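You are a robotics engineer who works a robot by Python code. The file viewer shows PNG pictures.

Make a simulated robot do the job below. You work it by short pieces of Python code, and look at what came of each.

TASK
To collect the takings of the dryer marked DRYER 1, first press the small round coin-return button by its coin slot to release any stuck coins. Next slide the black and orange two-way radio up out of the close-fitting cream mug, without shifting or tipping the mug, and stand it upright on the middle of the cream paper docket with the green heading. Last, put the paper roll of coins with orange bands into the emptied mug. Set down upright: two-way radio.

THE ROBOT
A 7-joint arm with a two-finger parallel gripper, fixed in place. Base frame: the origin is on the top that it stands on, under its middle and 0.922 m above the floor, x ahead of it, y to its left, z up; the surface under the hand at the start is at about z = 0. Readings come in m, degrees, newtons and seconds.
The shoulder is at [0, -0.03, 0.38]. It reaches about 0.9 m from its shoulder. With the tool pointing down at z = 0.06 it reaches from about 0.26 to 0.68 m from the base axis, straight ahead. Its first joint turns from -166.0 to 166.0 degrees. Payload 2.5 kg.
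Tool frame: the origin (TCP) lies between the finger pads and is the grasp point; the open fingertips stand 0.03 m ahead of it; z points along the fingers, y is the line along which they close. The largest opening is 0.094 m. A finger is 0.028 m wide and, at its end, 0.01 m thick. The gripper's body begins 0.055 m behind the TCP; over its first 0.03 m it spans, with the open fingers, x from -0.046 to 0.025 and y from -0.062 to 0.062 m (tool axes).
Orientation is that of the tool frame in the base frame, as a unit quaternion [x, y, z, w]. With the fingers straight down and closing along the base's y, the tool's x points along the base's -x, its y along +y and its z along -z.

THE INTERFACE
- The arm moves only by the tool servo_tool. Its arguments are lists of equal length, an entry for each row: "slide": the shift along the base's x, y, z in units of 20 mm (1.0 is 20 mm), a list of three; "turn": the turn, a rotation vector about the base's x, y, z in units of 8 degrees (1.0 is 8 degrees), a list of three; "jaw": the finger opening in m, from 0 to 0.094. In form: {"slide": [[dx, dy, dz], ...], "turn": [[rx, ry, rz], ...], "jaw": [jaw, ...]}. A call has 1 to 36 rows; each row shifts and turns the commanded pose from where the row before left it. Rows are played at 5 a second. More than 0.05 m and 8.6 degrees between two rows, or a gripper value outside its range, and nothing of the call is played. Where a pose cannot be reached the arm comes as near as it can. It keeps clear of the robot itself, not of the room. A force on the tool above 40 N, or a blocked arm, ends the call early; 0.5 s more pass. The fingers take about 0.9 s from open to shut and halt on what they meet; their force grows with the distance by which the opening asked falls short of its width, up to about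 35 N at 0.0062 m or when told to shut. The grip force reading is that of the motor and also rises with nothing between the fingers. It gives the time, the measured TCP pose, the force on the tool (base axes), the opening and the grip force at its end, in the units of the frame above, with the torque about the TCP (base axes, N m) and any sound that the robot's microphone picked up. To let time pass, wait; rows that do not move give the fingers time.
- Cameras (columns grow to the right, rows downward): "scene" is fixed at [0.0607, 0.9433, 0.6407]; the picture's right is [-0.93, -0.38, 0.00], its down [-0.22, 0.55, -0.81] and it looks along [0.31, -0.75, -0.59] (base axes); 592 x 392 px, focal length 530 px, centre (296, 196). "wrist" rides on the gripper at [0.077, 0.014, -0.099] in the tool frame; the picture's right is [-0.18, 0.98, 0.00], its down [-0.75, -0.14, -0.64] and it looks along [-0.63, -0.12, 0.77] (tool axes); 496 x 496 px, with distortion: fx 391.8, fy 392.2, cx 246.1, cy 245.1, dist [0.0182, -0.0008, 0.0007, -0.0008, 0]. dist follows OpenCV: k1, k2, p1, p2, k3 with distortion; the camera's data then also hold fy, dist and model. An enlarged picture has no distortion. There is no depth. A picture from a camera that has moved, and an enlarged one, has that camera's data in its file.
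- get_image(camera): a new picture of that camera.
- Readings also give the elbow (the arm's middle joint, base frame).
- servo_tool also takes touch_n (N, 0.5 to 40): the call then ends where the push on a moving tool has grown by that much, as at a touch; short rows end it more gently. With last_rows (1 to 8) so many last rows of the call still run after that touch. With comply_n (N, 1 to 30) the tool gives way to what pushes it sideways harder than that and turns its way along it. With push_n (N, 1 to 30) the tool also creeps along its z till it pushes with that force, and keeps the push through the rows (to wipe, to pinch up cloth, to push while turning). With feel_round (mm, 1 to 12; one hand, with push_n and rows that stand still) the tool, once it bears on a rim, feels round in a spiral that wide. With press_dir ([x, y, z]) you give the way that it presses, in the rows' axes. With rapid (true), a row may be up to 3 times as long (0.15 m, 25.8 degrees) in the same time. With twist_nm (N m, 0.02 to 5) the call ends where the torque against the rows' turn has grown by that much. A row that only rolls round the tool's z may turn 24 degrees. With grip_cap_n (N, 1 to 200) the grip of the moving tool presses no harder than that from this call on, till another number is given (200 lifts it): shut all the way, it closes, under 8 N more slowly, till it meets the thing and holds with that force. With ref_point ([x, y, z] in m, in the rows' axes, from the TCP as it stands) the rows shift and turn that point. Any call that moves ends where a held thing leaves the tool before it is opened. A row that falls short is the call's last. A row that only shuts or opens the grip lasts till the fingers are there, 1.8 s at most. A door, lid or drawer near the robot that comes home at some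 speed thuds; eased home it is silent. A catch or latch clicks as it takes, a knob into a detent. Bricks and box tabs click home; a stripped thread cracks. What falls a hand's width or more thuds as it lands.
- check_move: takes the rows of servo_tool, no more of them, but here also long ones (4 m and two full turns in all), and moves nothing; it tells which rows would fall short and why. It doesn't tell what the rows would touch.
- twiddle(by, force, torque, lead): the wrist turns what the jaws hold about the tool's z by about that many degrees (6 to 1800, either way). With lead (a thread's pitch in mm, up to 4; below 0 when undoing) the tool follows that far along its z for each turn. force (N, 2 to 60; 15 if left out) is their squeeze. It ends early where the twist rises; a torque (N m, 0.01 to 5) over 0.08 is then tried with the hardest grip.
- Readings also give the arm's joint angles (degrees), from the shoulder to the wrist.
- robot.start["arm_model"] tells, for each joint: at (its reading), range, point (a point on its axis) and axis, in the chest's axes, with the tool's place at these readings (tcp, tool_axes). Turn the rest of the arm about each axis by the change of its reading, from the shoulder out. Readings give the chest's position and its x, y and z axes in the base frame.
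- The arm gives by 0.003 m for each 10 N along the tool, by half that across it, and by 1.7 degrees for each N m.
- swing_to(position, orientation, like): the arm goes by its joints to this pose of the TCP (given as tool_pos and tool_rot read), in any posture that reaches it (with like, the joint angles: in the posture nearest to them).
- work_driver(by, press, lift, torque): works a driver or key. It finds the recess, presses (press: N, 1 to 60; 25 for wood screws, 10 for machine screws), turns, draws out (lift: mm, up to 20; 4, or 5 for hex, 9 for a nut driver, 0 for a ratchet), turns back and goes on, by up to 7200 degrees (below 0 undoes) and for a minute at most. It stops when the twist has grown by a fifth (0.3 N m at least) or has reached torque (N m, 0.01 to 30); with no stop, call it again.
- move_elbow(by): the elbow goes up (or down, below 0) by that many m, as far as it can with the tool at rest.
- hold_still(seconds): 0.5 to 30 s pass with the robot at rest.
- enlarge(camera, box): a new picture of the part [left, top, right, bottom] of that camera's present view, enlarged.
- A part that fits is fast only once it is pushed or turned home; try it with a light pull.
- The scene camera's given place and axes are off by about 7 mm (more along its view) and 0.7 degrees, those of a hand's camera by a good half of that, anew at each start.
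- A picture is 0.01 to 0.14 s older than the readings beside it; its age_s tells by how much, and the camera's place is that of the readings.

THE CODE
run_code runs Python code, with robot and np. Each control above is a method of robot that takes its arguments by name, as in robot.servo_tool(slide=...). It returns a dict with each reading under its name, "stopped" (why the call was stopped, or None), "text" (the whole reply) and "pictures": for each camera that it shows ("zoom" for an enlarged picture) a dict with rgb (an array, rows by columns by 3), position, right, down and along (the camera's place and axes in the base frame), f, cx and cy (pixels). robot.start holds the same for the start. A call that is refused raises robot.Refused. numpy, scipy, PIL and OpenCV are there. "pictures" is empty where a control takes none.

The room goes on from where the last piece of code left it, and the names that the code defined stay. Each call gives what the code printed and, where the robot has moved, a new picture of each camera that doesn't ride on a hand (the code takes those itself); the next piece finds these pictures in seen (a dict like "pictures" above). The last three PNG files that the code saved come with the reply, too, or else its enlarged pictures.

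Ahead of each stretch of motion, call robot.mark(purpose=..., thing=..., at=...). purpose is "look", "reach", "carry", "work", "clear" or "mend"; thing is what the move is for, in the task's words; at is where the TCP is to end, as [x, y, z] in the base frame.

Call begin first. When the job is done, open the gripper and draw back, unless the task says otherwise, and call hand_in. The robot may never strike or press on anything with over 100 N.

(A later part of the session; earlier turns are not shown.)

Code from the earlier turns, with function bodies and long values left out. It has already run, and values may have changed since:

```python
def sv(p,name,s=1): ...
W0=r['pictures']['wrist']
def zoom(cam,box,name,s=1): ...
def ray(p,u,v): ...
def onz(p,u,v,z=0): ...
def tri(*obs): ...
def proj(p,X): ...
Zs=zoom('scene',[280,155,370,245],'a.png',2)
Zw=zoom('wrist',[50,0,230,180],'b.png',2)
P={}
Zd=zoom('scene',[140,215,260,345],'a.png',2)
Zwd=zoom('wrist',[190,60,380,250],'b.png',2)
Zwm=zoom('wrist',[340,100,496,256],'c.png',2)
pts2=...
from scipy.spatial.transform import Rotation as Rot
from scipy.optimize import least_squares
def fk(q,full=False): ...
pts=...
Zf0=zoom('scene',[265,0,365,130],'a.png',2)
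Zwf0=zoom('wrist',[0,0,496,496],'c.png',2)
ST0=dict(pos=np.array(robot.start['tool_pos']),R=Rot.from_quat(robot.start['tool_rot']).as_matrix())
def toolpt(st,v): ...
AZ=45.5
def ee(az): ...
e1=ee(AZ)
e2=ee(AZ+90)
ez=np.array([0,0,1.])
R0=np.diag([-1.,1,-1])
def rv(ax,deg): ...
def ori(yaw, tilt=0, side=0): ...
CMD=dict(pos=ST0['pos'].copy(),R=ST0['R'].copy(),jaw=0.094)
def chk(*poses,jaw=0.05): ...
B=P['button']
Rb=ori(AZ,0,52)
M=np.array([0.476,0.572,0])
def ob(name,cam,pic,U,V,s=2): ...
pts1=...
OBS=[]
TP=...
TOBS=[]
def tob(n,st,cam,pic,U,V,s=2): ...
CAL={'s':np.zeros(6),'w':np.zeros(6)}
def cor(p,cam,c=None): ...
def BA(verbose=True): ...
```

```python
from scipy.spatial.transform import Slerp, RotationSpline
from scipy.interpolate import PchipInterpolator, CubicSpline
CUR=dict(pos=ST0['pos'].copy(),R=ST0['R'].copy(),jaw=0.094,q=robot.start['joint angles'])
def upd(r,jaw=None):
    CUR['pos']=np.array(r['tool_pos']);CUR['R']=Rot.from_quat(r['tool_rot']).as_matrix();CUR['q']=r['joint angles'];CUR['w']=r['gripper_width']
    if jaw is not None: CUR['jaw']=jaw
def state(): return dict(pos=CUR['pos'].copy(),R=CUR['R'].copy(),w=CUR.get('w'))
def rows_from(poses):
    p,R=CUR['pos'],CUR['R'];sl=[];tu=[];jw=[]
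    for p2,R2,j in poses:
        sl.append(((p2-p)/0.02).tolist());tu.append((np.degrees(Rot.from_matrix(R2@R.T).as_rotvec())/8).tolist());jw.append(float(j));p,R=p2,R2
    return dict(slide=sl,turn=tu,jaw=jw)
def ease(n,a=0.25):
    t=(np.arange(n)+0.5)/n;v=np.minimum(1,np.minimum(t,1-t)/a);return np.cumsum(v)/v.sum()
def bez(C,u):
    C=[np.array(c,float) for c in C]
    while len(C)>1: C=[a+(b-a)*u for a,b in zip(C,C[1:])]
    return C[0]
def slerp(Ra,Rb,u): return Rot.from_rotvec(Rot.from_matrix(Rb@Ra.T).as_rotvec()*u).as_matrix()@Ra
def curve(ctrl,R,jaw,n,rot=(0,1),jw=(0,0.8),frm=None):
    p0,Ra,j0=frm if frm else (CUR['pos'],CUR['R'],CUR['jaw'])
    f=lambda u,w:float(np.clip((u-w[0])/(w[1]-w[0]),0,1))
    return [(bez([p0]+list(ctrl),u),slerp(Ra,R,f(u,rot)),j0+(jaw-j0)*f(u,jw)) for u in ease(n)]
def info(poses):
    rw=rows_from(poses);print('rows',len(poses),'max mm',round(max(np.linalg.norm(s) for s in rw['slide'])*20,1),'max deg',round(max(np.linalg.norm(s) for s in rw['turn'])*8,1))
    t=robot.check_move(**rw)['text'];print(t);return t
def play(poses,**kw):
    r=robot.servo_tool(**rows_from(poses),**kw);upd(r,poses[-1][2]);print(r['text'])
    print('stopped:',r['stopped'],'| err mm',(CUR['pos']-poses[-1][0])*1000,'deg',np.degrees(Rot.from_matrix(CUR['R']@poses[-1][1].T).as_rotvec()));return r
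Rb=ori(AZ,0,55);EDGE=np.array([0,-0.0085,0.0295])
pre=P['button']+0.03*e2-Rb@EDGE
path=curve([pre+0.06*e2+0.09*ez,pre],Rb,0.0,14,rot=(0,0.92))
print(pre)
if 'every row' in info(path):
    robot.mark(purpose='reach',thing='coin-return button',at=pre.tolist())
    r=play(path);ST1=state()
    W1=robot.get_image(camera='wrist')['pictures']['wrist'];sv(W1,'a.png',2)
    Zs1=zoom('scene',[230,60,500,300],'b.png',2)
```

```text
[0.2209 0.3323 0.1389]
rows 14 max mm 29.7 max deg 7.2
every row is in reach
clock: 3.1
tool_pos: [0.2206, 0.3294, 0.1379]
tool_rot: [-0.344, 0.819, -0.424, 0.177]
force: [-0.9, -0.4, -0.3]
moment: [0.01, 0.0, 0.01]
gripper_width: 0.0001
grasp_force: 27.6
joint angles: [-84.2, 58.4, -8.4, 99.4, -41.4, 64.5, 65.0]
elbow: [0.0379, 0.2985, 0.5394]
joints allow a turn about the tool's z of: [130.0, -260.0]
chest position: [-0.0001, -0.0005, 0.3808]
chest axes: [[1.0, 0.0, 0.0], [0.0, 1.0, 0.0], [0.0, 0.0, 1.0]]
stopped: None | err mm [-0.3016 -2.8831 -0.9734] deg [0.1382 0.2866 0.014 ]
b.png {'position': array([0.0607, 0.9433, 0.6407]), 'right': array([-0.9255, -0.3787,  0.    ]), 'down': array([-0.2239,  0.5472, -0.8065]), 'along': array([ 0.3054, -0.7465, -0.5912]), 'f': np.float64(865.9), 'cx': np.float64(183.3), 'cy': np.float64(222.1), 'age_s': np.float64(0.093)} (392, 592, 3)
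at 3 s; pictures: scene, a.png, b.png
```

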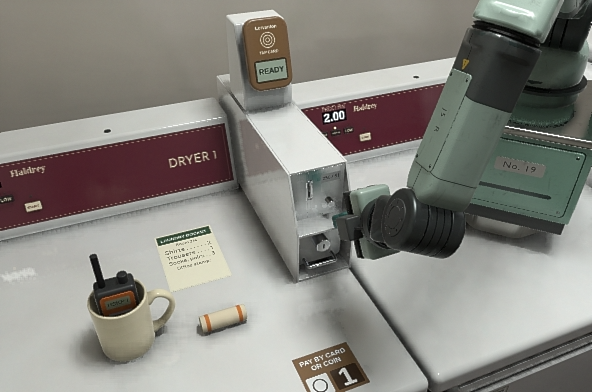

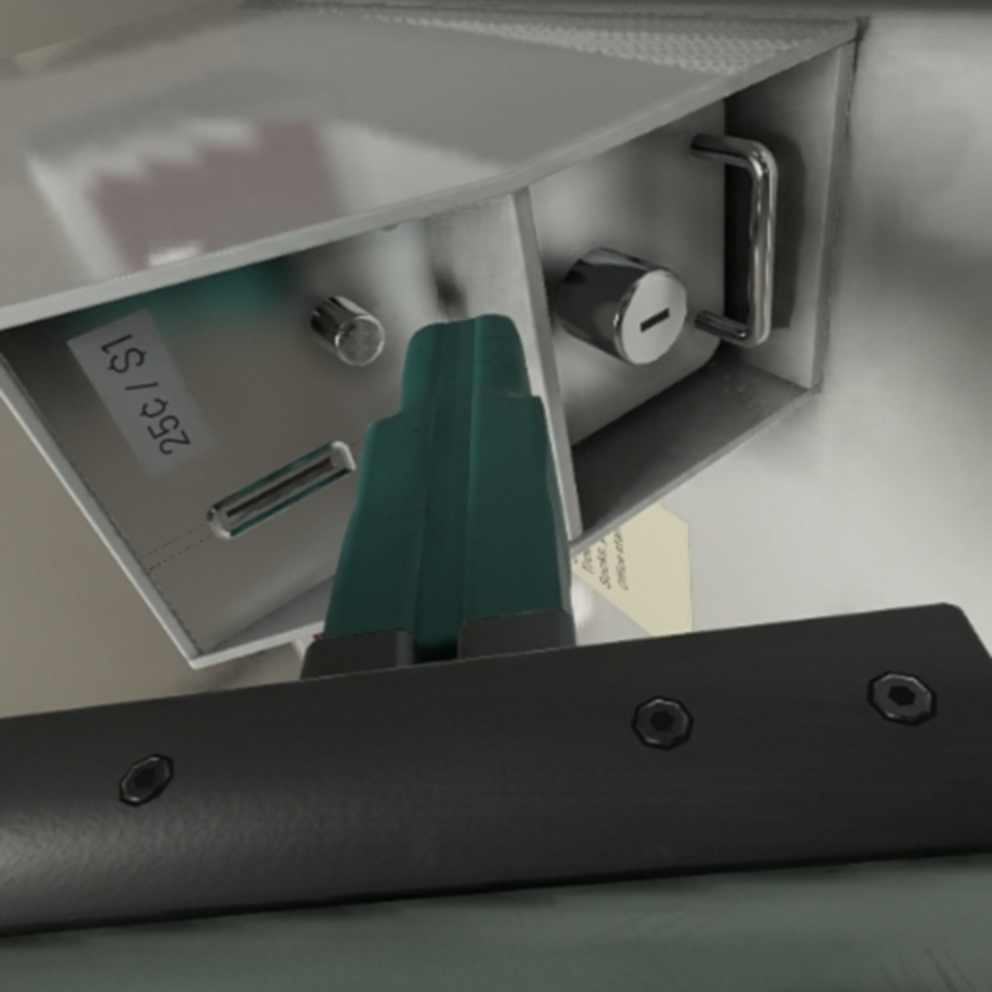

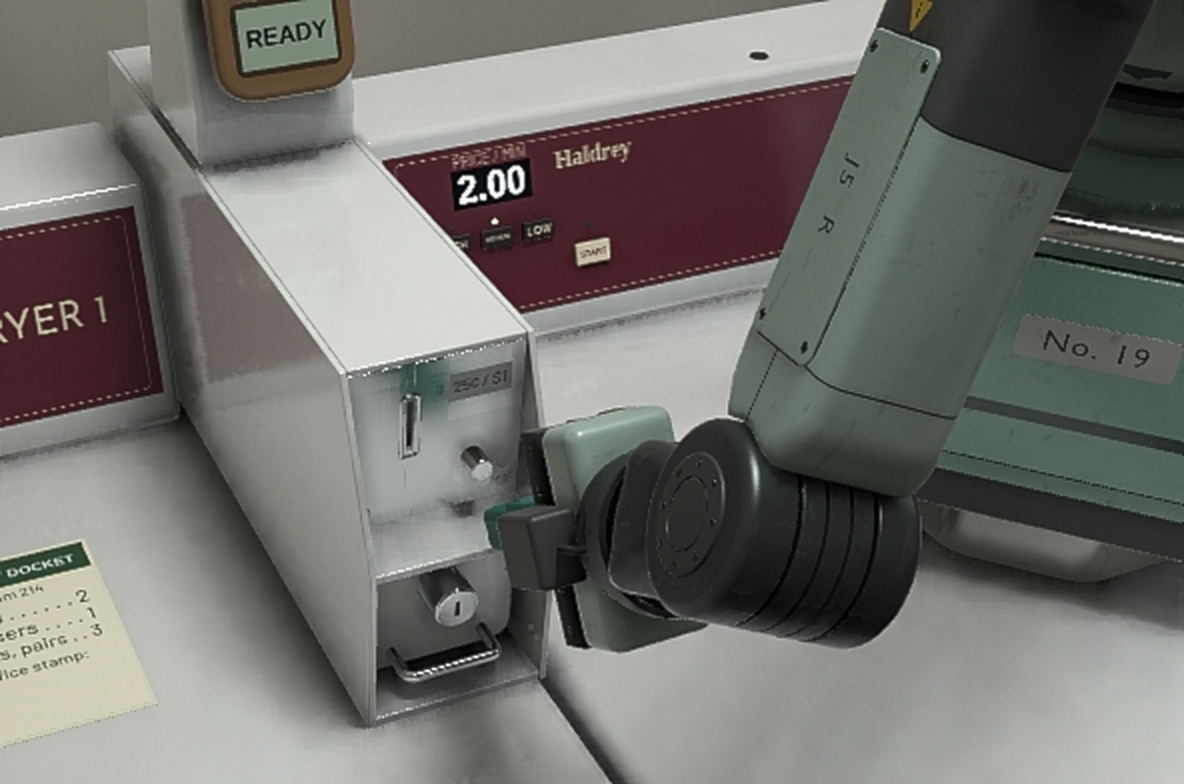

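```python
r=robot.get_image(camera='wrist');print(r['text']);print(W1['position'],toolpt(ST1,[0.077,0.014,-0.099]))
Zw1=zoom('wrist',[20,80,300,360],'a.png',2)
Zs1b=zoom('scene',[300,165,400,265],'b.png',2)
for k in ('button','lab_tl','lab_bl','lab_tr','lab_br','shelfR','shelfL','topL'): print(k,proj(cor(Zw1,'w'),P[k])*2)
print(proj(cor(W1,'w'),P['d_br'])*2)
```

```text
taken
[0.1021 0.3379 0.1848] [0.1033 0.3368 0.1838]
a.png {'position': array([0.1021, 0.3379, 0.1848]), 'right': array([-0.2757,  0.5295, -0.8022]), 'down': array([0.2123, 0.8476, 0.4865]), 'along': array([ 0.9375, -0.0361, -0.3461]), 'f': np.float64(696.6), 'cx': np.float64(399.6), 'cy': np.float64(292.3), 'age_s': np.float64(0.023)} (496, 496, 3)
b.png {'position': array([0.0607, 0.9433, 0.6407]), 'right': array([-0.9255, -0.3787,  0.    ]), 'down': array([-0.2239,  0.5472, -0.8065]), 'along': array([ 0.3054, -0.7465, -0.5912]), 'f': np.float64(2078.2), 'cx': np.float64(84.3), 'cy': np.float64(121.5), 'age_s': np.float64(0.093)} (392, 592, 3)
button [566.9864 341.0116]
lab_tl [189.3422 583.5604]
lab_bl [307.5615 523.1874]
lab_tr [ 46.1135 348.4815]
lab_br [185.418  288.3829]
shelfR [835.9837  85.9787]
shelfL [938.8526 694.7417]
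topL [262.216  911.9779]
[688.8414 531.1678]
at 3 s; pictures: a.png, b.png
```

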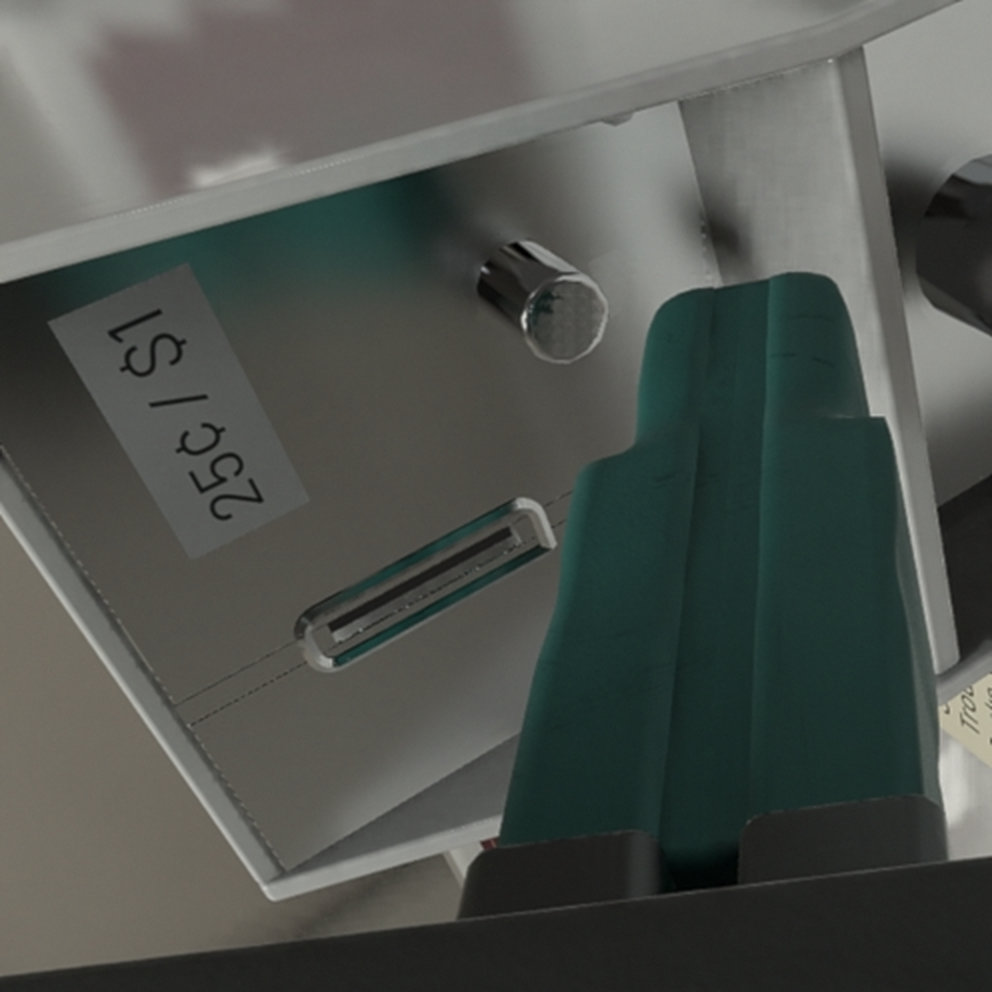

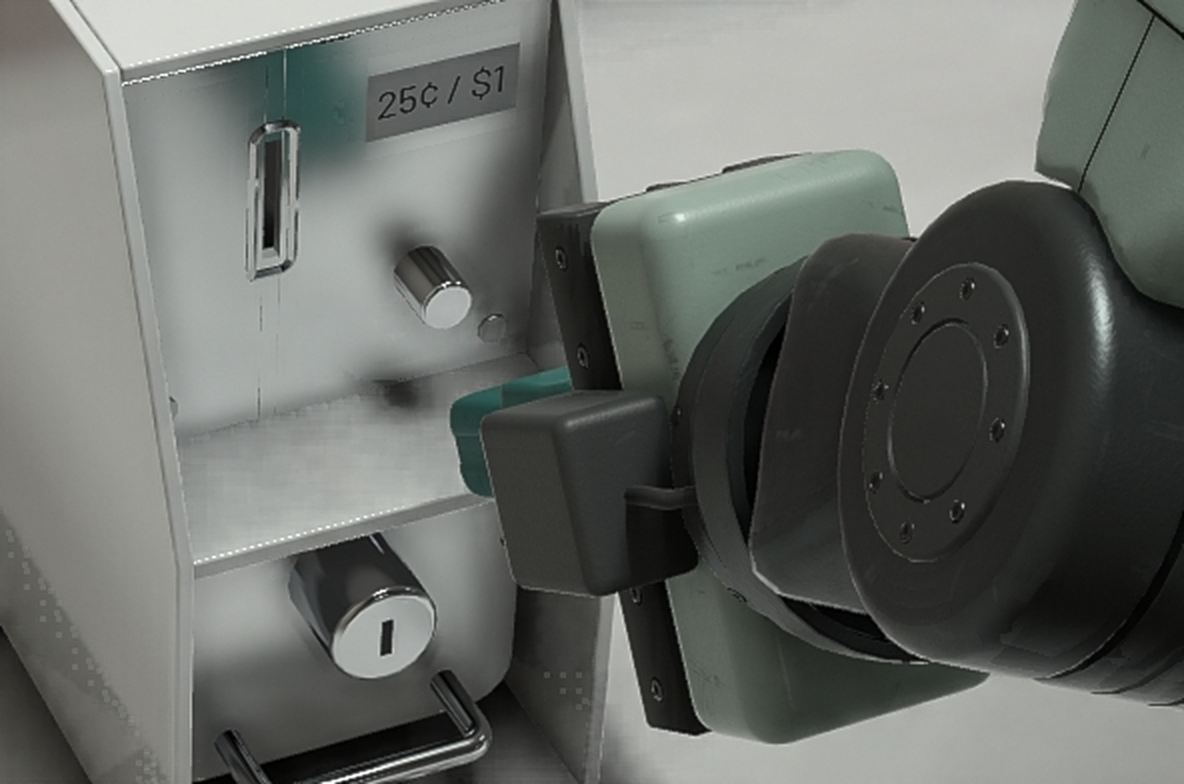

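```python
for k,uv in {'button':(566,319),'lab_tl':(191,560),'lab_bl':(310,499),'lab_tr':(49,322),'lab_br':(188,263),'shelfR':(838,58),'shelfL':(939,673),'topL':(268,882)}.items(): ob(k,'w',Zw1,*uv)
ob('d_br','w',W1,690,524)
VIEW={}
def vk(p): return tuple(np.round(p['position'],4))
def cor(p,cam,c=None):
    if c is None: c=CAL[cam]+(VIEW.get(vk(p),0) if cam=='w' else 0)
    R=np.array([p['right'],p['down'],p['along']]).T
    R2=R@Rot.from_rotvec(c[3:]).as_matrix()
    q=dict(p);q['position']=p['position']+R@c[:3];q['right'],q['down'],q['along']=R2.T
    return q
EXTRA=[]
def BA(show=()):
    names=sorted({o[0] for o in OBS});tn=list(TP);vs=sorted({vk(o[2]) for o in OBS if o[1]=='w'})
    for n in names:
        if n not in P: P[n]=tri(*[(cor(o[2],o[1]),o[3],o[4]) for o in OBS if o[0]==n])[0]
    x0=np.concatenate([CAL['s'],CAL['w']]+[P[n] for n in names]+[TP[n][0] for n in tn]+[VIEW.get(v,np.zeros(6)) for v in vs]);o0=12+3*len(names+tn)
    def res(x,parts=False):
        c={'s':x[:6],'w':x[6:12]};X={n:x[12+3*i:15+3*i] for i,n in enumerate(names+tn)};V={v:x[o0+6*i:o0+6*i+6] for i,v in enumerate(vs)}
        cache={}
        def g(pic,cam):
            if id(pic) not in cache: cache[id(pic)]=cor(pic,cam,c[cam]+(V.get(vk(pic),0) if cam=='w' else 0))
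            return cache[id(pic)]
        r=[];lab=[]
        for n,cam,pic,u,v in OBS:
            q=g(pic,cam);d=(X[n]-q['position'])@q['along'];sg=np.hypot(0.8,0.0003*pic['f']/d)
            r+=list((proj(q,X[n])-(u,v))/sg);lab.append((n,cam))
        for n,st,cam,pic,u,v in TOBS:
            if cam=='w':
                q=cor(pic,cam,c[cam]);Rc=np.array([pic['right'],pic['down'],pic['along']]).T
                W=pic['position']+Rc@(RCT.T@(X[n]-PCT));s0=0.0003
            else: q=g(pic,cam);W=toolpt(st,X[n]);s0=0.0012
            d=(W-q['position'])@q['along'];sg=np.hypot(0.8,s0*pic['f']/d)
            r+=list((proj(q,W)-(u,v))/sg);lab.append((n,cam))
        if parts: return lab,np.array(r).reshape(-1,2),X,V
        for n in tn: r+=list((X[n]-TP[n][0])/TP[n][1])
        for v in vs: r+=list(V[v]/[.001,.001,.001,.0025,.0025,.0025])
        r+=list(c['s']/[.005,.005,.008,.009,.009,.009])+list(c['w']/[.003,.003,.004,.005,.005,.005])
        D=['d_tl','d_tr','d_br','d_bl'];zm=np.mean([X[n][2] for n in D])
        r+=[(X[n][2]-zm)/0.0002 for n in D]+[(zm-0.0003)/0.002]
        for a,b in(('topL','topR'),('shelfL','shelfR'),('shelfR','shelfRb'),('lab_tl','lab_tr'),('lab_bl','lab_br')): r.append((X[a][2]-X[b][2])/0.0003)
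        for a,b in(('lab_tl','lab_bl'),('lab_tr','lab_br')): r+=list((X[a][:2]-X[b][:2])/0.0002)
        for f in EXTRA: r+=list(np.atleast_1d(f(X)))
        return np.array(r)
    s=least_squares(res,x0,x_scale=0.001,loss='soft_l1',max_nfev=25);CAL['s']=s.x[:6];CAL['w']=s.x[6:12]
    lab,r,X,V=res(s.x,True);VIEW.update(V)
    for n in names: P[n]=X[n].copy()
    for k,v in list(CAL.items())+list(V.items()): print(np.array(k),v[:3]*1000,np.degrees(v[3:]))
    print('rms',r.std(),'big',[(l,np.round(x,1)) for l,x in zip(lab,r) if np.abs(x).max()>2])
    for n in show: print(n,X[n],'s,t',round(X[n]@e1,4),round(X[n]@e2,4))
PCT=np.array([0.077,0.014,-0.099])
RCT=Rot.from_matrix([st['R'].T@np.array([p['right'],p['down'],p['along']]).T for st,p in((ST0,W0),(ST1,W1))]).mean().as_matrix();print(RCT)
def camstate(p):
    R=np.array([p['right'],p['down'],p['along']]).T@RCT.T;return dict(pos=p['position']-R@PCT,R=R)
BA(['button','lab_bl','lab_br','shelfL','shelfR','topL','topR','d_br','d_tl','roll'])
for st in (ST1,camstate(W1)):
    d=P['button']-toolpt(st,EDGE);print(st['pos'],'button-edge s,t,z',d@e1,d@e2,d[2])
for v in([0.0138,0,0.03],[0.0138,-0.0085,0.0295],[-0.0138,-0.0085,0.0295],[-0.0138,0,0.03]):
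    print(v,proj(cor(Zw1,'w'),toolpt(camstate(W1),v))*2,proj(cor(Zs1b,'s'),toolpt(ST1,v))*2)
```

```text
[[-0.1851 -0.754  -0.6303]
 [ 0.9827 -0.1423 -0.1184]
 [-0.0004 -0.6413  0.7673]]
s [ 4.9157  2.44   -0.1885] [ 0.3239 -0.1048 -0.6149]
w [ 3.9501 -1.9333  0.1238] [ 0.2595 -0.217   0.038 ]
[0.1021 0.3379 0.1848] [0.3834 0.5251 0.0074] [-0.0541 -0.0126 -0.016 ]
[0.1827 0.4032 0.4832] [-0.3825  0.3757  0.4351] [ 0.0189 -0.0515  0.0346]
rms 0.32715463154741103 big []
button [0.2628 0.2889 0.1284] s,t 0.3902 0.015
lab_bl [0.2821 0.2894 0.1642] s,t 0.4041 0.0016
lab_br [0.2584 0.2655 0.1642] s,t 0.3705 0.0018
shelfL [0.2922 0.3526 0.0989] s,t 0.4563 0.0387
shelfR [0.227  0.2874 0.0988] s,t 0.3641 0.0395
topL [0.3196 0.3266 0.1939] s,t 0.457 0.001
topR [0.2539 0.2607 0.1939] s,t 0.3639 0.0016
d_br [0.4022 0.3829 0.0002] s,t 0.555 -0.0185
d_tl [0.5802 0.3533 0.0003] s,t 0.6586 -0.1662
roll [0.364  0.4808 0.0122] s,t 0.5981 0.0774
[0.2206 0.3294 0.1379] button-edge s,t,z 0.0006948182732323184 -0.029547945903846195 0.0006372029776943733
[0.2195 0.3307 0.1391] button-edge s,t,z 0.0005013271239916487 -0.03120568912144471 -0.0005887993820556381
[0.0138, 0, 0.03] [740.7885 275.4615] [584.7886 413.8235]
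[0.0138, -0.0085, 0.0295] [658.6353 292.0467] [576.7641 372.7697]
[-0.0138, -0.0085, 0.0295] [719.595  507.5685] [453.28   405.0984]
[-0.0138, 0, 0.03] [792.9903 493.6901] [461.5218 446.5514]
at 3 s; pictures: none, as the robot has not moved
```

```python
def line(d,steps,jaw=None,lat=np.zeros(3)):
    c=np.cumsum(steps);j=CUR['jaw'] if jaw is None else jaw
    return [(CUR['pos']+np.array(d)*s+lat*min(1,(i+1)/4),CUR['R'],j) for i,s in enumerate(c)]
path=line(-e2,[.005]*4+[.004,.003,.002]+[.001]*14,lat=0.0006*e1)
robot.mark(purpose='work',thing='coin-return button',at=path[-1][0].tolist())
r=play(path,touch_n=8);ST2=state();print('went',(ST1['pos']-ST2['pos'])@e2,'F',np.array(r['force'])@e2)
Zw2=zoom('wrist',[140,100,320,280],'a.png',2)
Zs2=zoom('scene',[295,165,375,245],'b.png',2)
```

```text
clock: 7.2
tool_pos: [0.2459, 0.308, 0.1384]
tool_rot: [-0.344, 0.819, -0.423, 0.177]
force: [-1.3, 2.3, -1.6]
moment: [0.02, 0.06, 0.02]
gripper_width: 0.0001
grasp_force: 27.4
joint angles: [-82.3, 57.3, -10.2, 103.3, -43.8, 60.4, 65.2]
elbow: [0.0517, 0.2926, 0.5477]
joints allow a turn about the tool's z of: [130.0, -250.0]
chest position: [-0.0001, -0.0005, 0.3808]
chest axes: [[1.0, 0.0, 0.0], [0.0, 1.0, 0.0], [0.0, 0.0, 1.0]]
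heard: click
stopped in row 18: the force on the tool changed by as much as was asked; the commanded pose now lies on the row's line, as far along as the tool got
stopped: stopped in row 18: the force on the tool changed by as much as was asked; the commanded pose now lies on the row's line, as far along as the tool got | err mm [-5.7903  8.3111  0.5   ] deg [0.0939 0.0394 0.0203]
went 0.033044694619617634 F 2.5393168917900932
a.png {'position': array([0.1268, 0.3153, 0.185 ]), 'right': array([-0.2779,  0.5296, -0.8015]), 'down': array([0.2137, 0.8474, 0.486 ]), 'along': array([ 0.9365, -0.0363, -0.3487]), 'f': np.float64(1081.0), 'cx': np.float64(292.0), 'cy': np.float64(399.5), 'age_s': np.float64(0.053)} (496, 496, 3)
b.png {'position': array([0.0607, 0.9433, 0.6407]), 'right': array([-0.9255, -0.3787,  0.    ]), 'down': array([-0.2239,  0.5472, -0.8065]), 'along': array([ 0.3054, -0.7465, -0.5912]), 'f': np.float64(2597.8), 'cx': np.float64(104.9), 'cy': np.float64(151.9), 'age_s': np.float64(0.124)} (392, 592, 3)
at 7 s; pictures: scene, a.png, b.png
```

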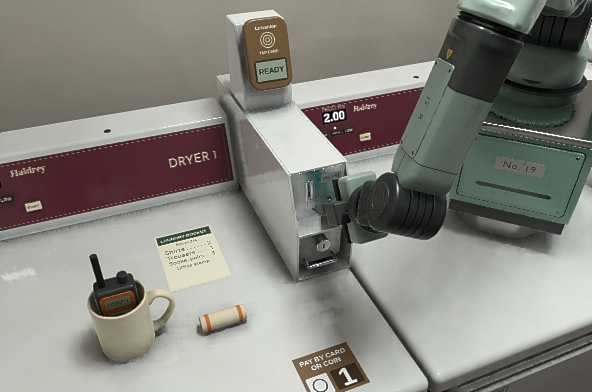

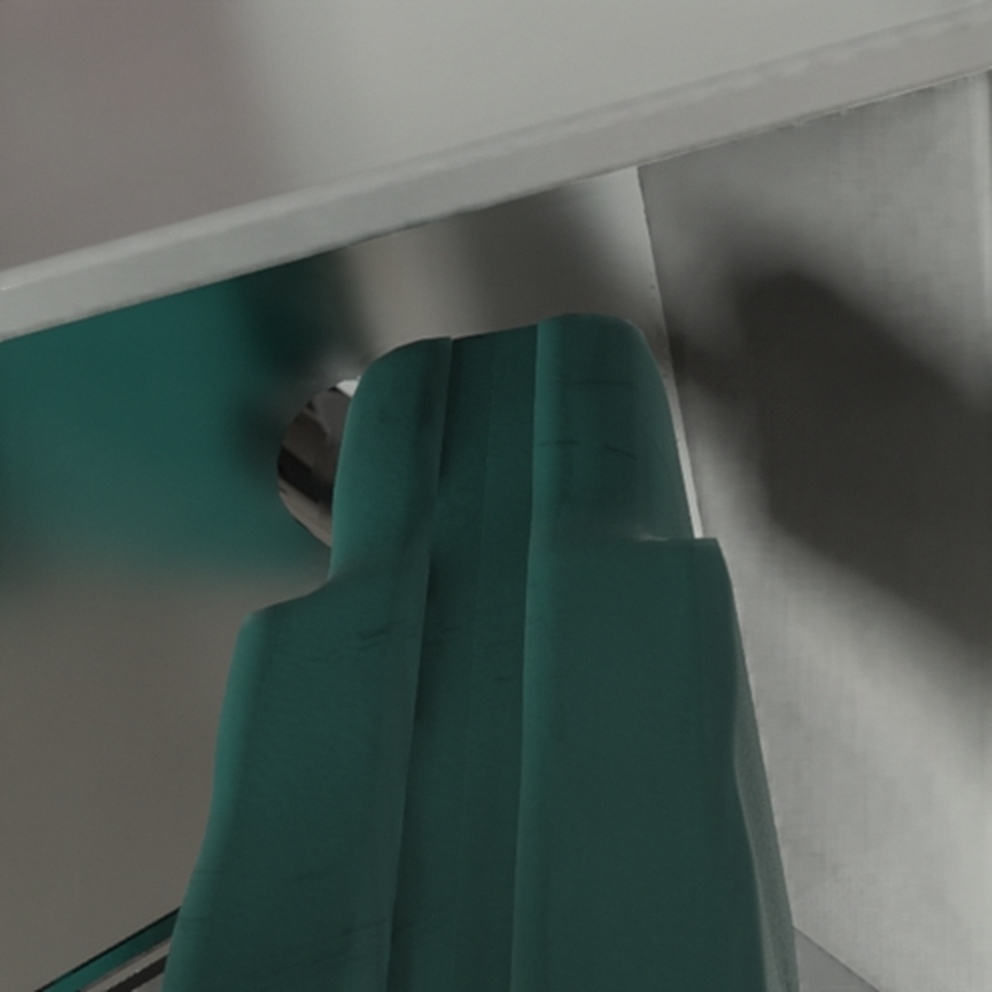

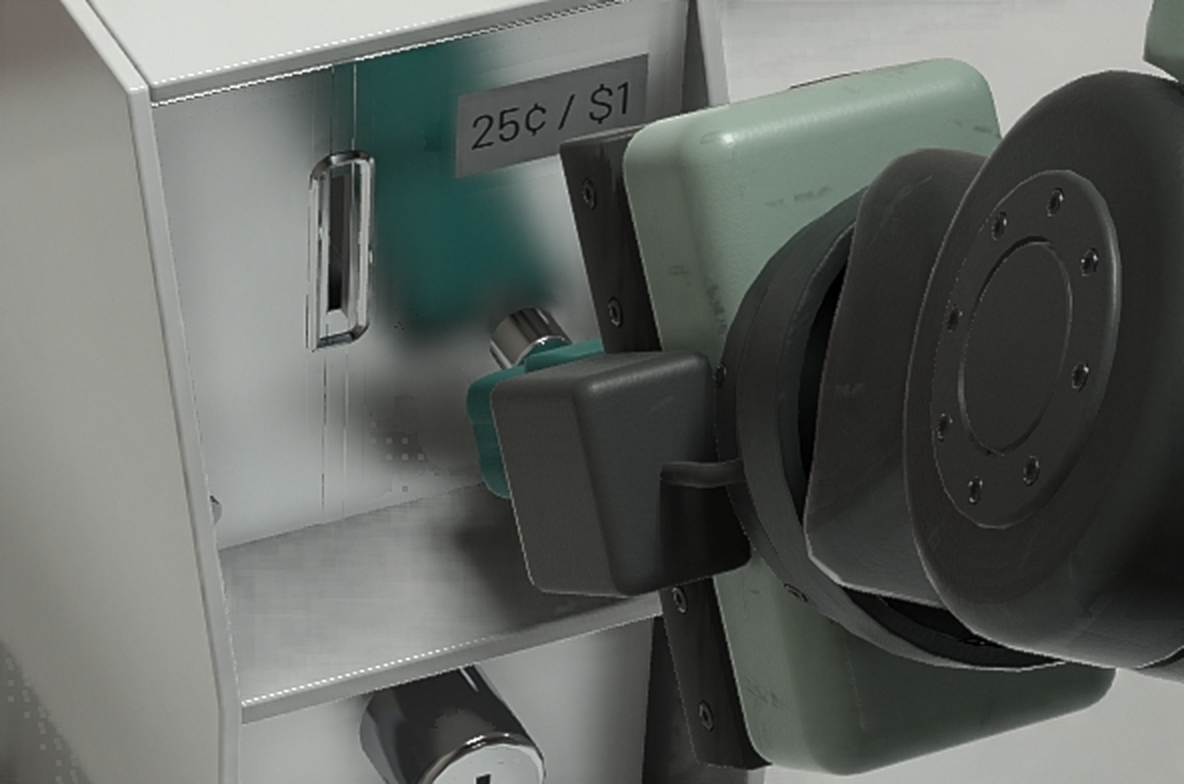

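```python
Zm2=zoom('scene',[70,248,180,328],'a.png',2)
Zm3=zoom('scene',[72,288,182,368],'b.png',2)
print(tri((cor(Zs,'s'),648/2,427/2),(cor(Zw1,'w'),566/2,319/2)))
for d in (0,.003,.004,.005): print(d,proj(cor(Zs2,'s'),P['button']-d*e2+0.005*ez)*2)
```

```text
a.png {'position': array([0.0607, 0.9433, 0.6407]), 'right': array([-0.9255, -0.3787,  0.    ]), 'down': array([-0.2239,  0.5472, -0.8065]), 'along': array([ 0.3054, -0.7465, -0.5912]), 'f': np.float64(2597.8), 'cx': np.float64(1133.9), 'cy': np.float64(-254.8), 'age_s': np.float64(0.124)} (392, 592, 3)
b.png {'position': array([0.0607, 0.9433, 0.6407]), 'right': array([-0.9255, -0.3787,  0.    ]), 'down': array([-0.2239,  0.5472, -0.8065]), 'along': array([ 0.3054, -0.7465, -0.5912]), 'f': np.float64(2597.8), 'cx': np.float64(1124.1), 'cy': np.float64(-450.8), 'age_s': np.float64(0.124)} (392, 592, 3)
(array([0.2631, 0.2888, 0.1284]), [0.1, 0.1])
0 [560.2015 357.1093]
0.003 [552.1979 347.0368]
0.004 [549.5394 343.691 ]
0.005 [546.8855 340.351 ]
at 7 s; pictures: a.png, b.png
```

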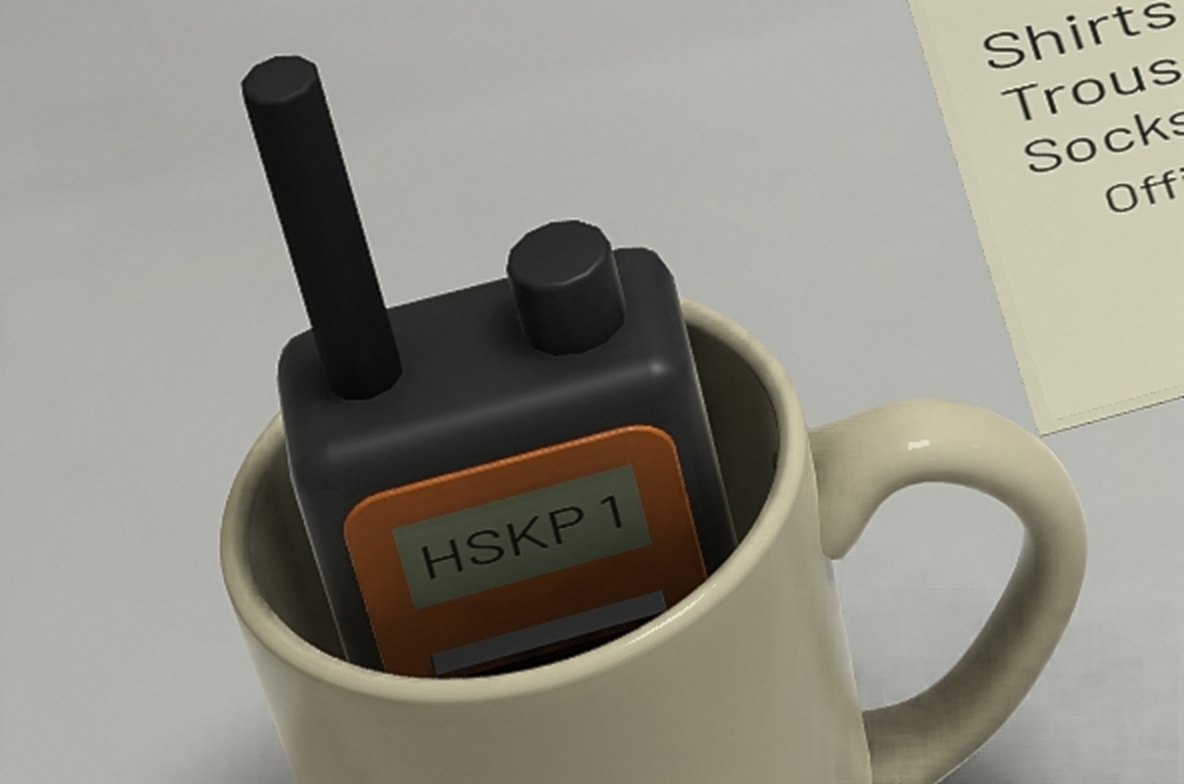

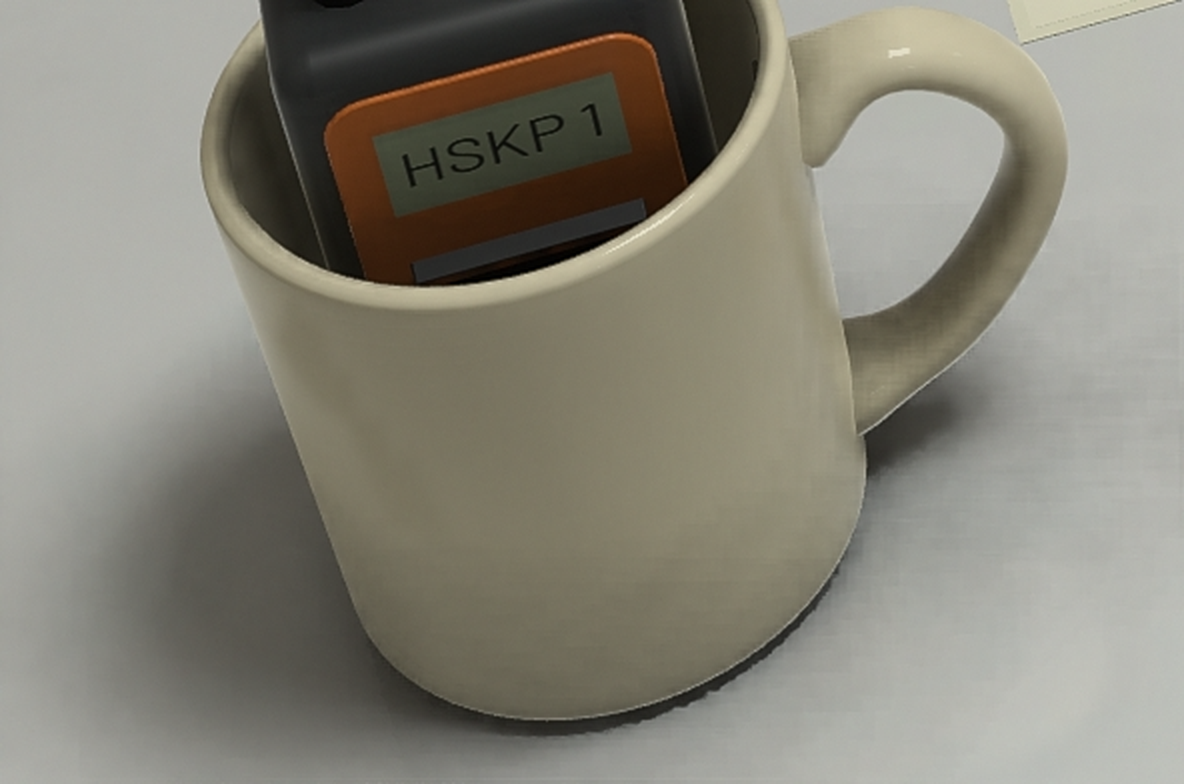

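```python
def fitc(pic,uv,z):
    X=np.array([onz(pic,u/2,v/2,z) for u,v in uv])[:,:2]
    s=least_squares(lambda c:np.linalg.norm(X-c[:2],axis=1)-c[2],[*X.mean(0),.04]);return s.x,round(s.fun.std()*1000,2)
rim_out=[(221,550),(232,492),(260,437),(282,412),(682,298),(740,322),(785,370),(806,430),(450,701),(560,686),(330,680)]
rim_in=[(249,550),(262,600),(300,643),(350,667),(450,678),(560,660),(650,620),(707,578),(755,520),(780,450),(770,400),(735,355),(688,325),(258,495),(286,448)]
base=[(368,635),(400,672),(450,702),(500,716),(550,720),(620,711),(700,683),(780,628),(835,563),(862,500)]
c2=cor(Zm2,'s');c3=cor(Zm3,'s')
for z in (0.0,.002,.004,.006): print('base',z,fitc(c3,base,z))
for z in (.09,.095,.1,.105): print('rim',z,fitc(c2,rim_out,z),fitc(c2,rim_in,z))
cw=cor(Zwm,'w')
for z in (.09,.095,.1,.105):
    c,_=fitc(c2,rim_out,z);print(z,[round((np.linalg.norm(onz(cw,u/2,v/2,z)[:2]-c[:2])-c[2])*1000,1) for u,v in((770,605),(764,648),(755,550),(722,510))])
for z in (.115,.12,.125,.13):
    print(z,'ant base',onz(c2,364/2,373/2,z),'knob base',onz(c2,574/2,320/2,z),'corners',[onz(c2,u/2,v/2,z)[:2] for u,v in((322,460),(657,368),(640,250),(290,345))])
```

```text
base 0.0 (array([0.4789, 0.5635, 0.0377]), np.float64(0.13))
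base 0.002 (array([0.4776, 0.5647, 0.0376]), np.float64(0.13))
base 0.004 (array([0.4763, 0.5658, 0.0375]), np.float64(0.13))
base 0.006 (array([0.4749, 0.567 , 0.0373]), np.float64(0.13))
rim 0.09 (array([0.4796, 0.5624, 0.0399]), np.float64(0.23)) (array([0.4797, 0.5626, 0.036 ]), np.float64(0.36))
rim 0.095 (array([0.4757, 0.5658, 0.0396]), np.float64(0.23)) (array([0.4758, 0.5661, 0.0356]), np.float64(0.36))
rim 0.1 (array([0.4719, 0.5693, 0.0392]), np.float64(0.23)) (array([0.4719, 0.5696, 0.0353]), np.float64(0.36))
rim 0.105 (array([0.468 , 0.5728, 0.0388]), np.float64(0.22)) (array([0.4681, 0.573 , 0.035 ]), np.float64(0.35))
0.09 [np.float64(4.5), np.float64(4.5), np.float64(3.9), np.float64(3.5)]
0.095 [np.float64(-1.1), np.float64(-1.2), np.float64(-1.1), np.float64(-0.7)]
0.1 [np.float64(-6.7), np.float64(-6.8), np.float64(-6.0), np.float64(-4.4)]
0.105 [np.float64(-12.3), np.float64(-12.4), np.float64(-10.6), np.float64(-7.6)]
0.115 ant base [0.4929 0.5712 0.115 ] knob base [0.4727 0.5513 0.115 ] corners [array([0.4874, 0.5866]), array([0.4563, 0.5545]), array([0.4728, 0.5362]), array([0.5059, 0.5708])]
0.12 ant base [0.4887 0.5747 0.12  ] knob base [0.4687 0.5551 0.12  ] corners [array([0.4833, 0.59  ]), array([0.4524, 0.5582]), array([0.4688, 0.5401]), array([0.5016, 0.5744])]
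0.125 ant base [0.4846 0.5782 0.125 ] knob base [0.4647 0.5588 0.125 ] corners [array([0.4792, 0.5934]), array([0.4486, 0.5619]), array([0.4648, 0.544 ]), array([0.4973, 0.5779])]
0.13 ant base [0.4804 0.5818 0.13  ] knob base [0.4607 0.5625 0.13  ] corners [array([0.475 , 0.5968]), array([0.4448, 0.5656]), array([0.4609, 0.5479]), array([0.493 , 0.5815])]
at 7 s; pictures: none, as the robot has not moved
```

```python
M=np.array([0.4765,0.565,0.])
Rg=ori(AZ,33);G=M-0.009*e1+0.1315*ez
preg=G-0.075*Rg[:,2]
p0=CUR['pos']
path=curve([p0+0.11*e2,p0+0.11*e2+0.10*ez+0.08*e1,preg-0.07*Rg[:,2],preg],Rg,0.056,20,rot=(0.1,0.9),jw=(0.25,0.85))
def boxpts(lo,hi,n=5): return np.array(np.meshgrid(*[np.linspace(a,b,n) for a,b in zip(lo,hi)])).reshape(3,-1).T
def hand(j):
    h=j/2;L=[]
    for s in(1,-1):
        L+=[boxpts([-.014,s*h,.005],[.014,s*(h+.01),.03]),boxpts([-.014,s*h,-.055],[.014,s*(h+.015),.005])]
    L+=[boxpts([-.025,-.062,-.125],[.025,.062,-.055]),boxpts([-.046,-.02,-.125],[-.025,.02,-.07]),boxpts([-.055,-.055,-.26],[.055,.055,-.125])]
    L+=[PCT+boxpts([-.03,-.025,-.035],[.03,.025,.005])@RCT.T]
    return np.vstack(L)
def clear_box(X):
    s,t,z=X@e1,X@e2,X[:,2]
    ds=np.maximum(0,np.maximum(0.361-s,s-0.46));dz=np.maximum(0,z-0.195);dt=np.maximum(0,t-np.interp(z,[0.1,0.195],[0.042,0.004]))*0.93
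    return np.sqrt(ds**2+dz**2+dt**2).min()
def clr(poses): print('box mm',[int(1000*clear_box(p+hand(j)@R.T)) for p,R,j in poses],'\nlowest mm',[int(1000*(p+hand(j)@R.T)[:,2].min()) for p,R,j in poses])
clr(path)
if 'every row' in info(path):
    robot.mark(purpose='reach',thing='two-way radio',at=preg.tolist())
    r=play(path);ST3=state()
    W3=robot.get_image(camera='wrist')['pictures']['wrist'];sv(W3,'a.png',2)
    Zs3=zoom('scene',[60,90,400,370],'b.png',2)
```

```text
box mm [0, 0, 4, 20, 37, 52, 62, 68, 71, 78, 92, 108, 100, 91, 84, 75, 76, 78, 79, 79] 
lowest mm [112, 113, 114, 118, 124, 133, 141, 150, 160, 168, 176, 182, 186, 187, 185, 181, 174, 167, 163, 161]
rows 20 max mm 30.6 max deg 5.3
every row is in reach
clock: 11.6
tool_pos: [0.4433, 0.5301, 0.195]
tool_rot: [-0.369, 0.885, 0.108, 0.264]
force: [-0.3, -0.5, 0.6]
moment: [-0.03, -0.01, -0.01]
gripper_width: 0.0569
grasp_force: 0.0
joint angles: [-47.0, 58.0, 10.6, 72.2, -36.0, 20.4, 35.5]
elbow: [0.22, 0.214, 0.5442]
joints allow a turn about the tool's z of: [200.0, -230.0]
chest position: [-0.0001, -0.0005, 0.3808]
chest axes: [[1.0, 0.0, 0.0], [0.0, 1.0, 0.0], [0.0, 0.0, 1.0]]
stopped: None | err mm [1.7389 0.6541 0.5997] deg [-0.0533 -0.2428 -0.295 ]
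b.png {'position': array([0.0607, 0.9433, 0.6407]), 'right': array([-0.9255, -0.3787,  0.    ]), 'down': array([-0.2239,  0.5472, -0.8065]), 'along': array([ 0.3054, -0.7465, -0.5912]), 'f': np.float64(742.2), 'cx': np.float64(388.4), 'cy': np.float64(148.4), 'age_s': np.float64(0.097)} (392, 592, 3)
at 12 s; pictures: scene, a.png, b.png
```

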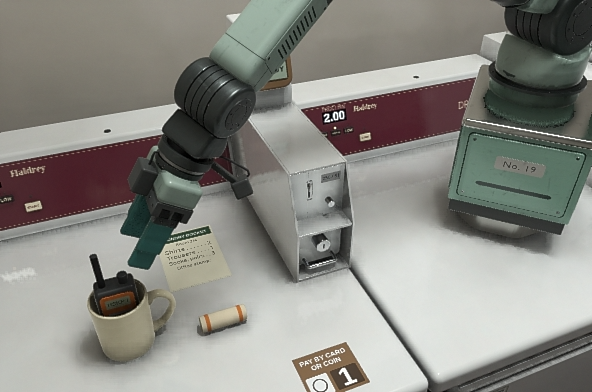

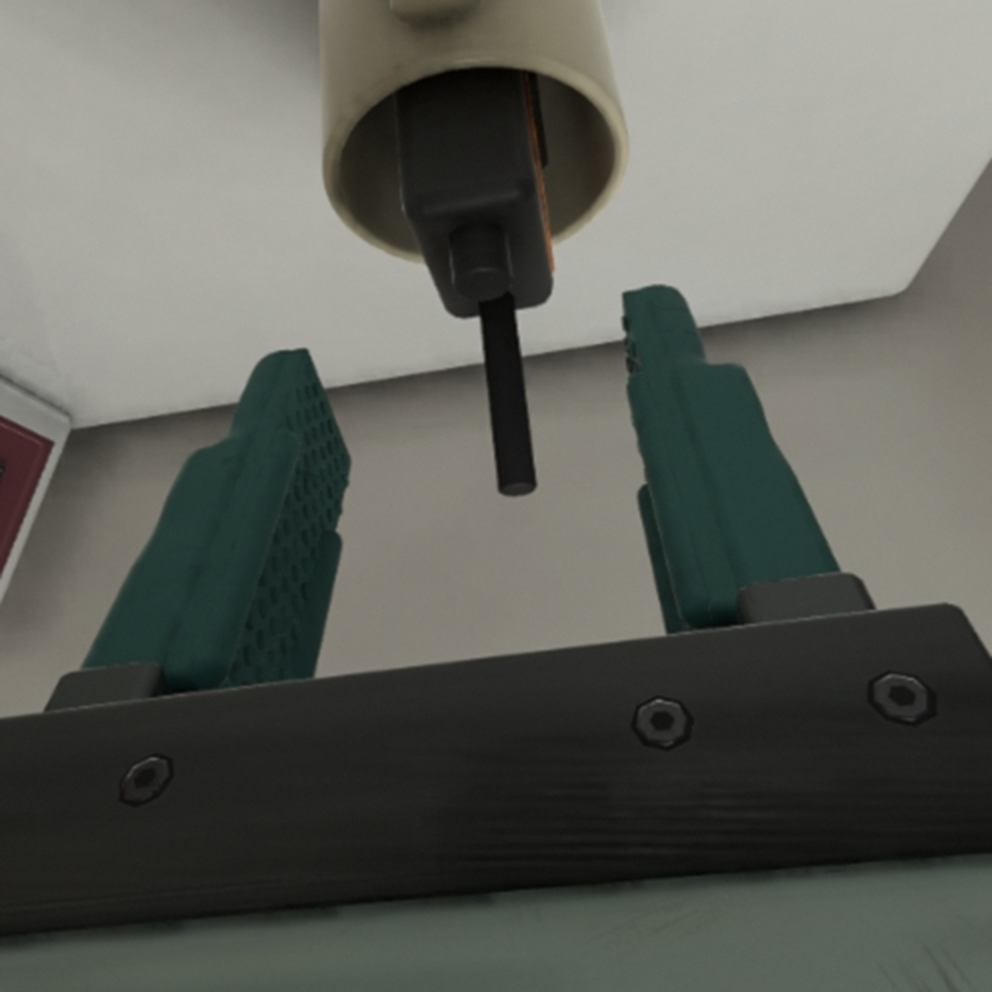

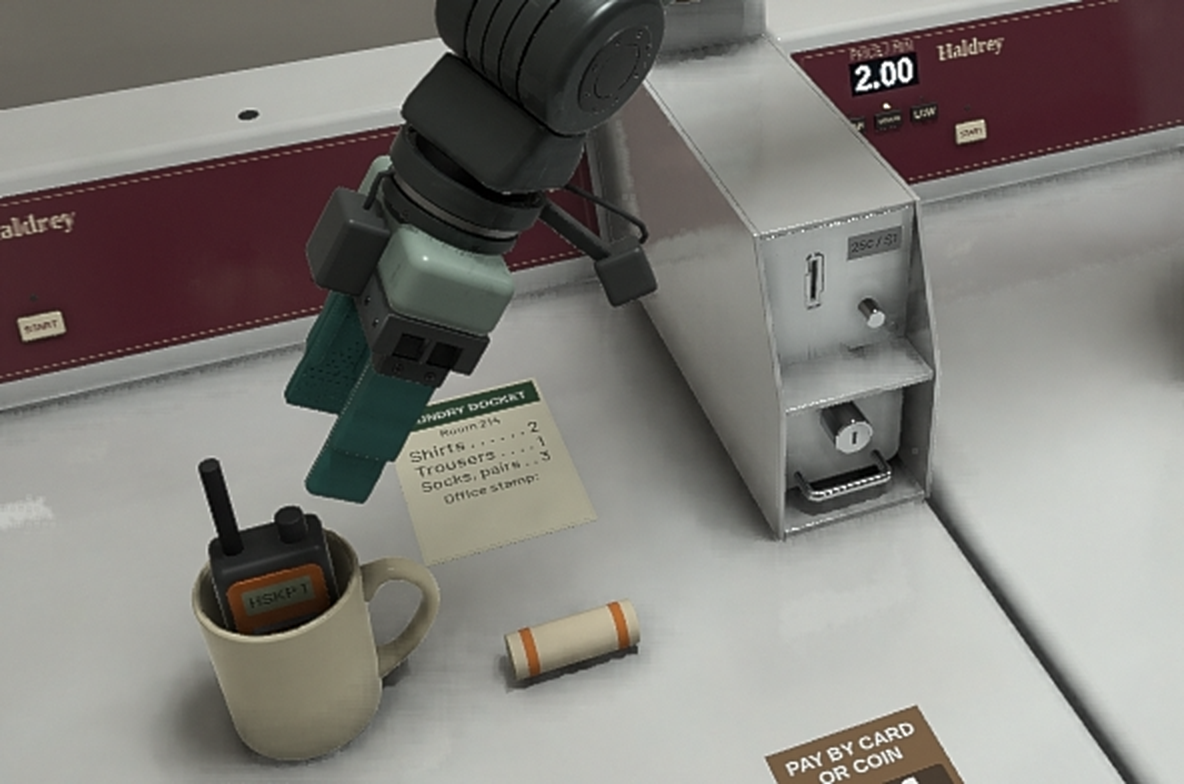

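```python
def bright(p,name,g=0.55,s=2):
    a=(255*(np.asarray(p['rgb'])/255.)**g).astype(np.uint8);sv(dict(rgb=a),name,s)
Zw3=zoom('wrist',[110,0,370,260],'a.png',2);bright(Zw3,'a.png')
Zs3b=zoom('scene',[75,195,200,315],'b.png',2);bright(Zs3b,'b.png',0.7)
Zs3c=zoom('scene',[110,110,270,230],'c.png',2);bright(Zs3c,'c.png',0.7)
print(camstate(W3)['pos'],ST3['pos'])
```

```text
a.png {'position': array([0.3469, 0.4549, 0.2357]), 'right': array([-0.5873,  0.8036,  0.0961]), 'down': array([0.2955, 0.1024, 0.9498]), 'along': array([ 0.7534,  0.5863, -0.2976]), 'f': np.float64(749.1), 'cx': np.float64(259.3), 'cy': np.float64(466.4), 'age_s': np.float64(0.027)} (496, 496, 3)
b.png {'position': array([0.0607, 0.9433, 0.6407]), 'right': array([-0.9255, -0.3787,  0.    ]), 'down': array([-0.2239,  0.5472, -0.8065]), 'along': array([ 0.3054, -0.7465, -0.5912]), 'f': np.float64(1731.9), 'cx': np.float64(813.8), 'cy': np.float64(3.3), 'age_s': np.float64(0.097)} (392, 592, 3)
c.png {'position': array([0.0607, 0.9433, 0.6407]), 'right': array([-0.9255, -0.3787,  0.    ]), 'down': array([-0.2239,  0.5472, -0.8065]), 'along': array([ 0.3054, -0.7465, -0.5912]), 'f': np.float64(1731.9), 'cx': np.float64(642.3), 'cy': np.float64(280.9), 'age_s': np.float64(0.097)} (392, 592, 3)
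[0.4407 0.5289 0.1949] [0.4433 0.5301 0.195 ]
at 12 s; pictures: a.png, b.png, c.png
```

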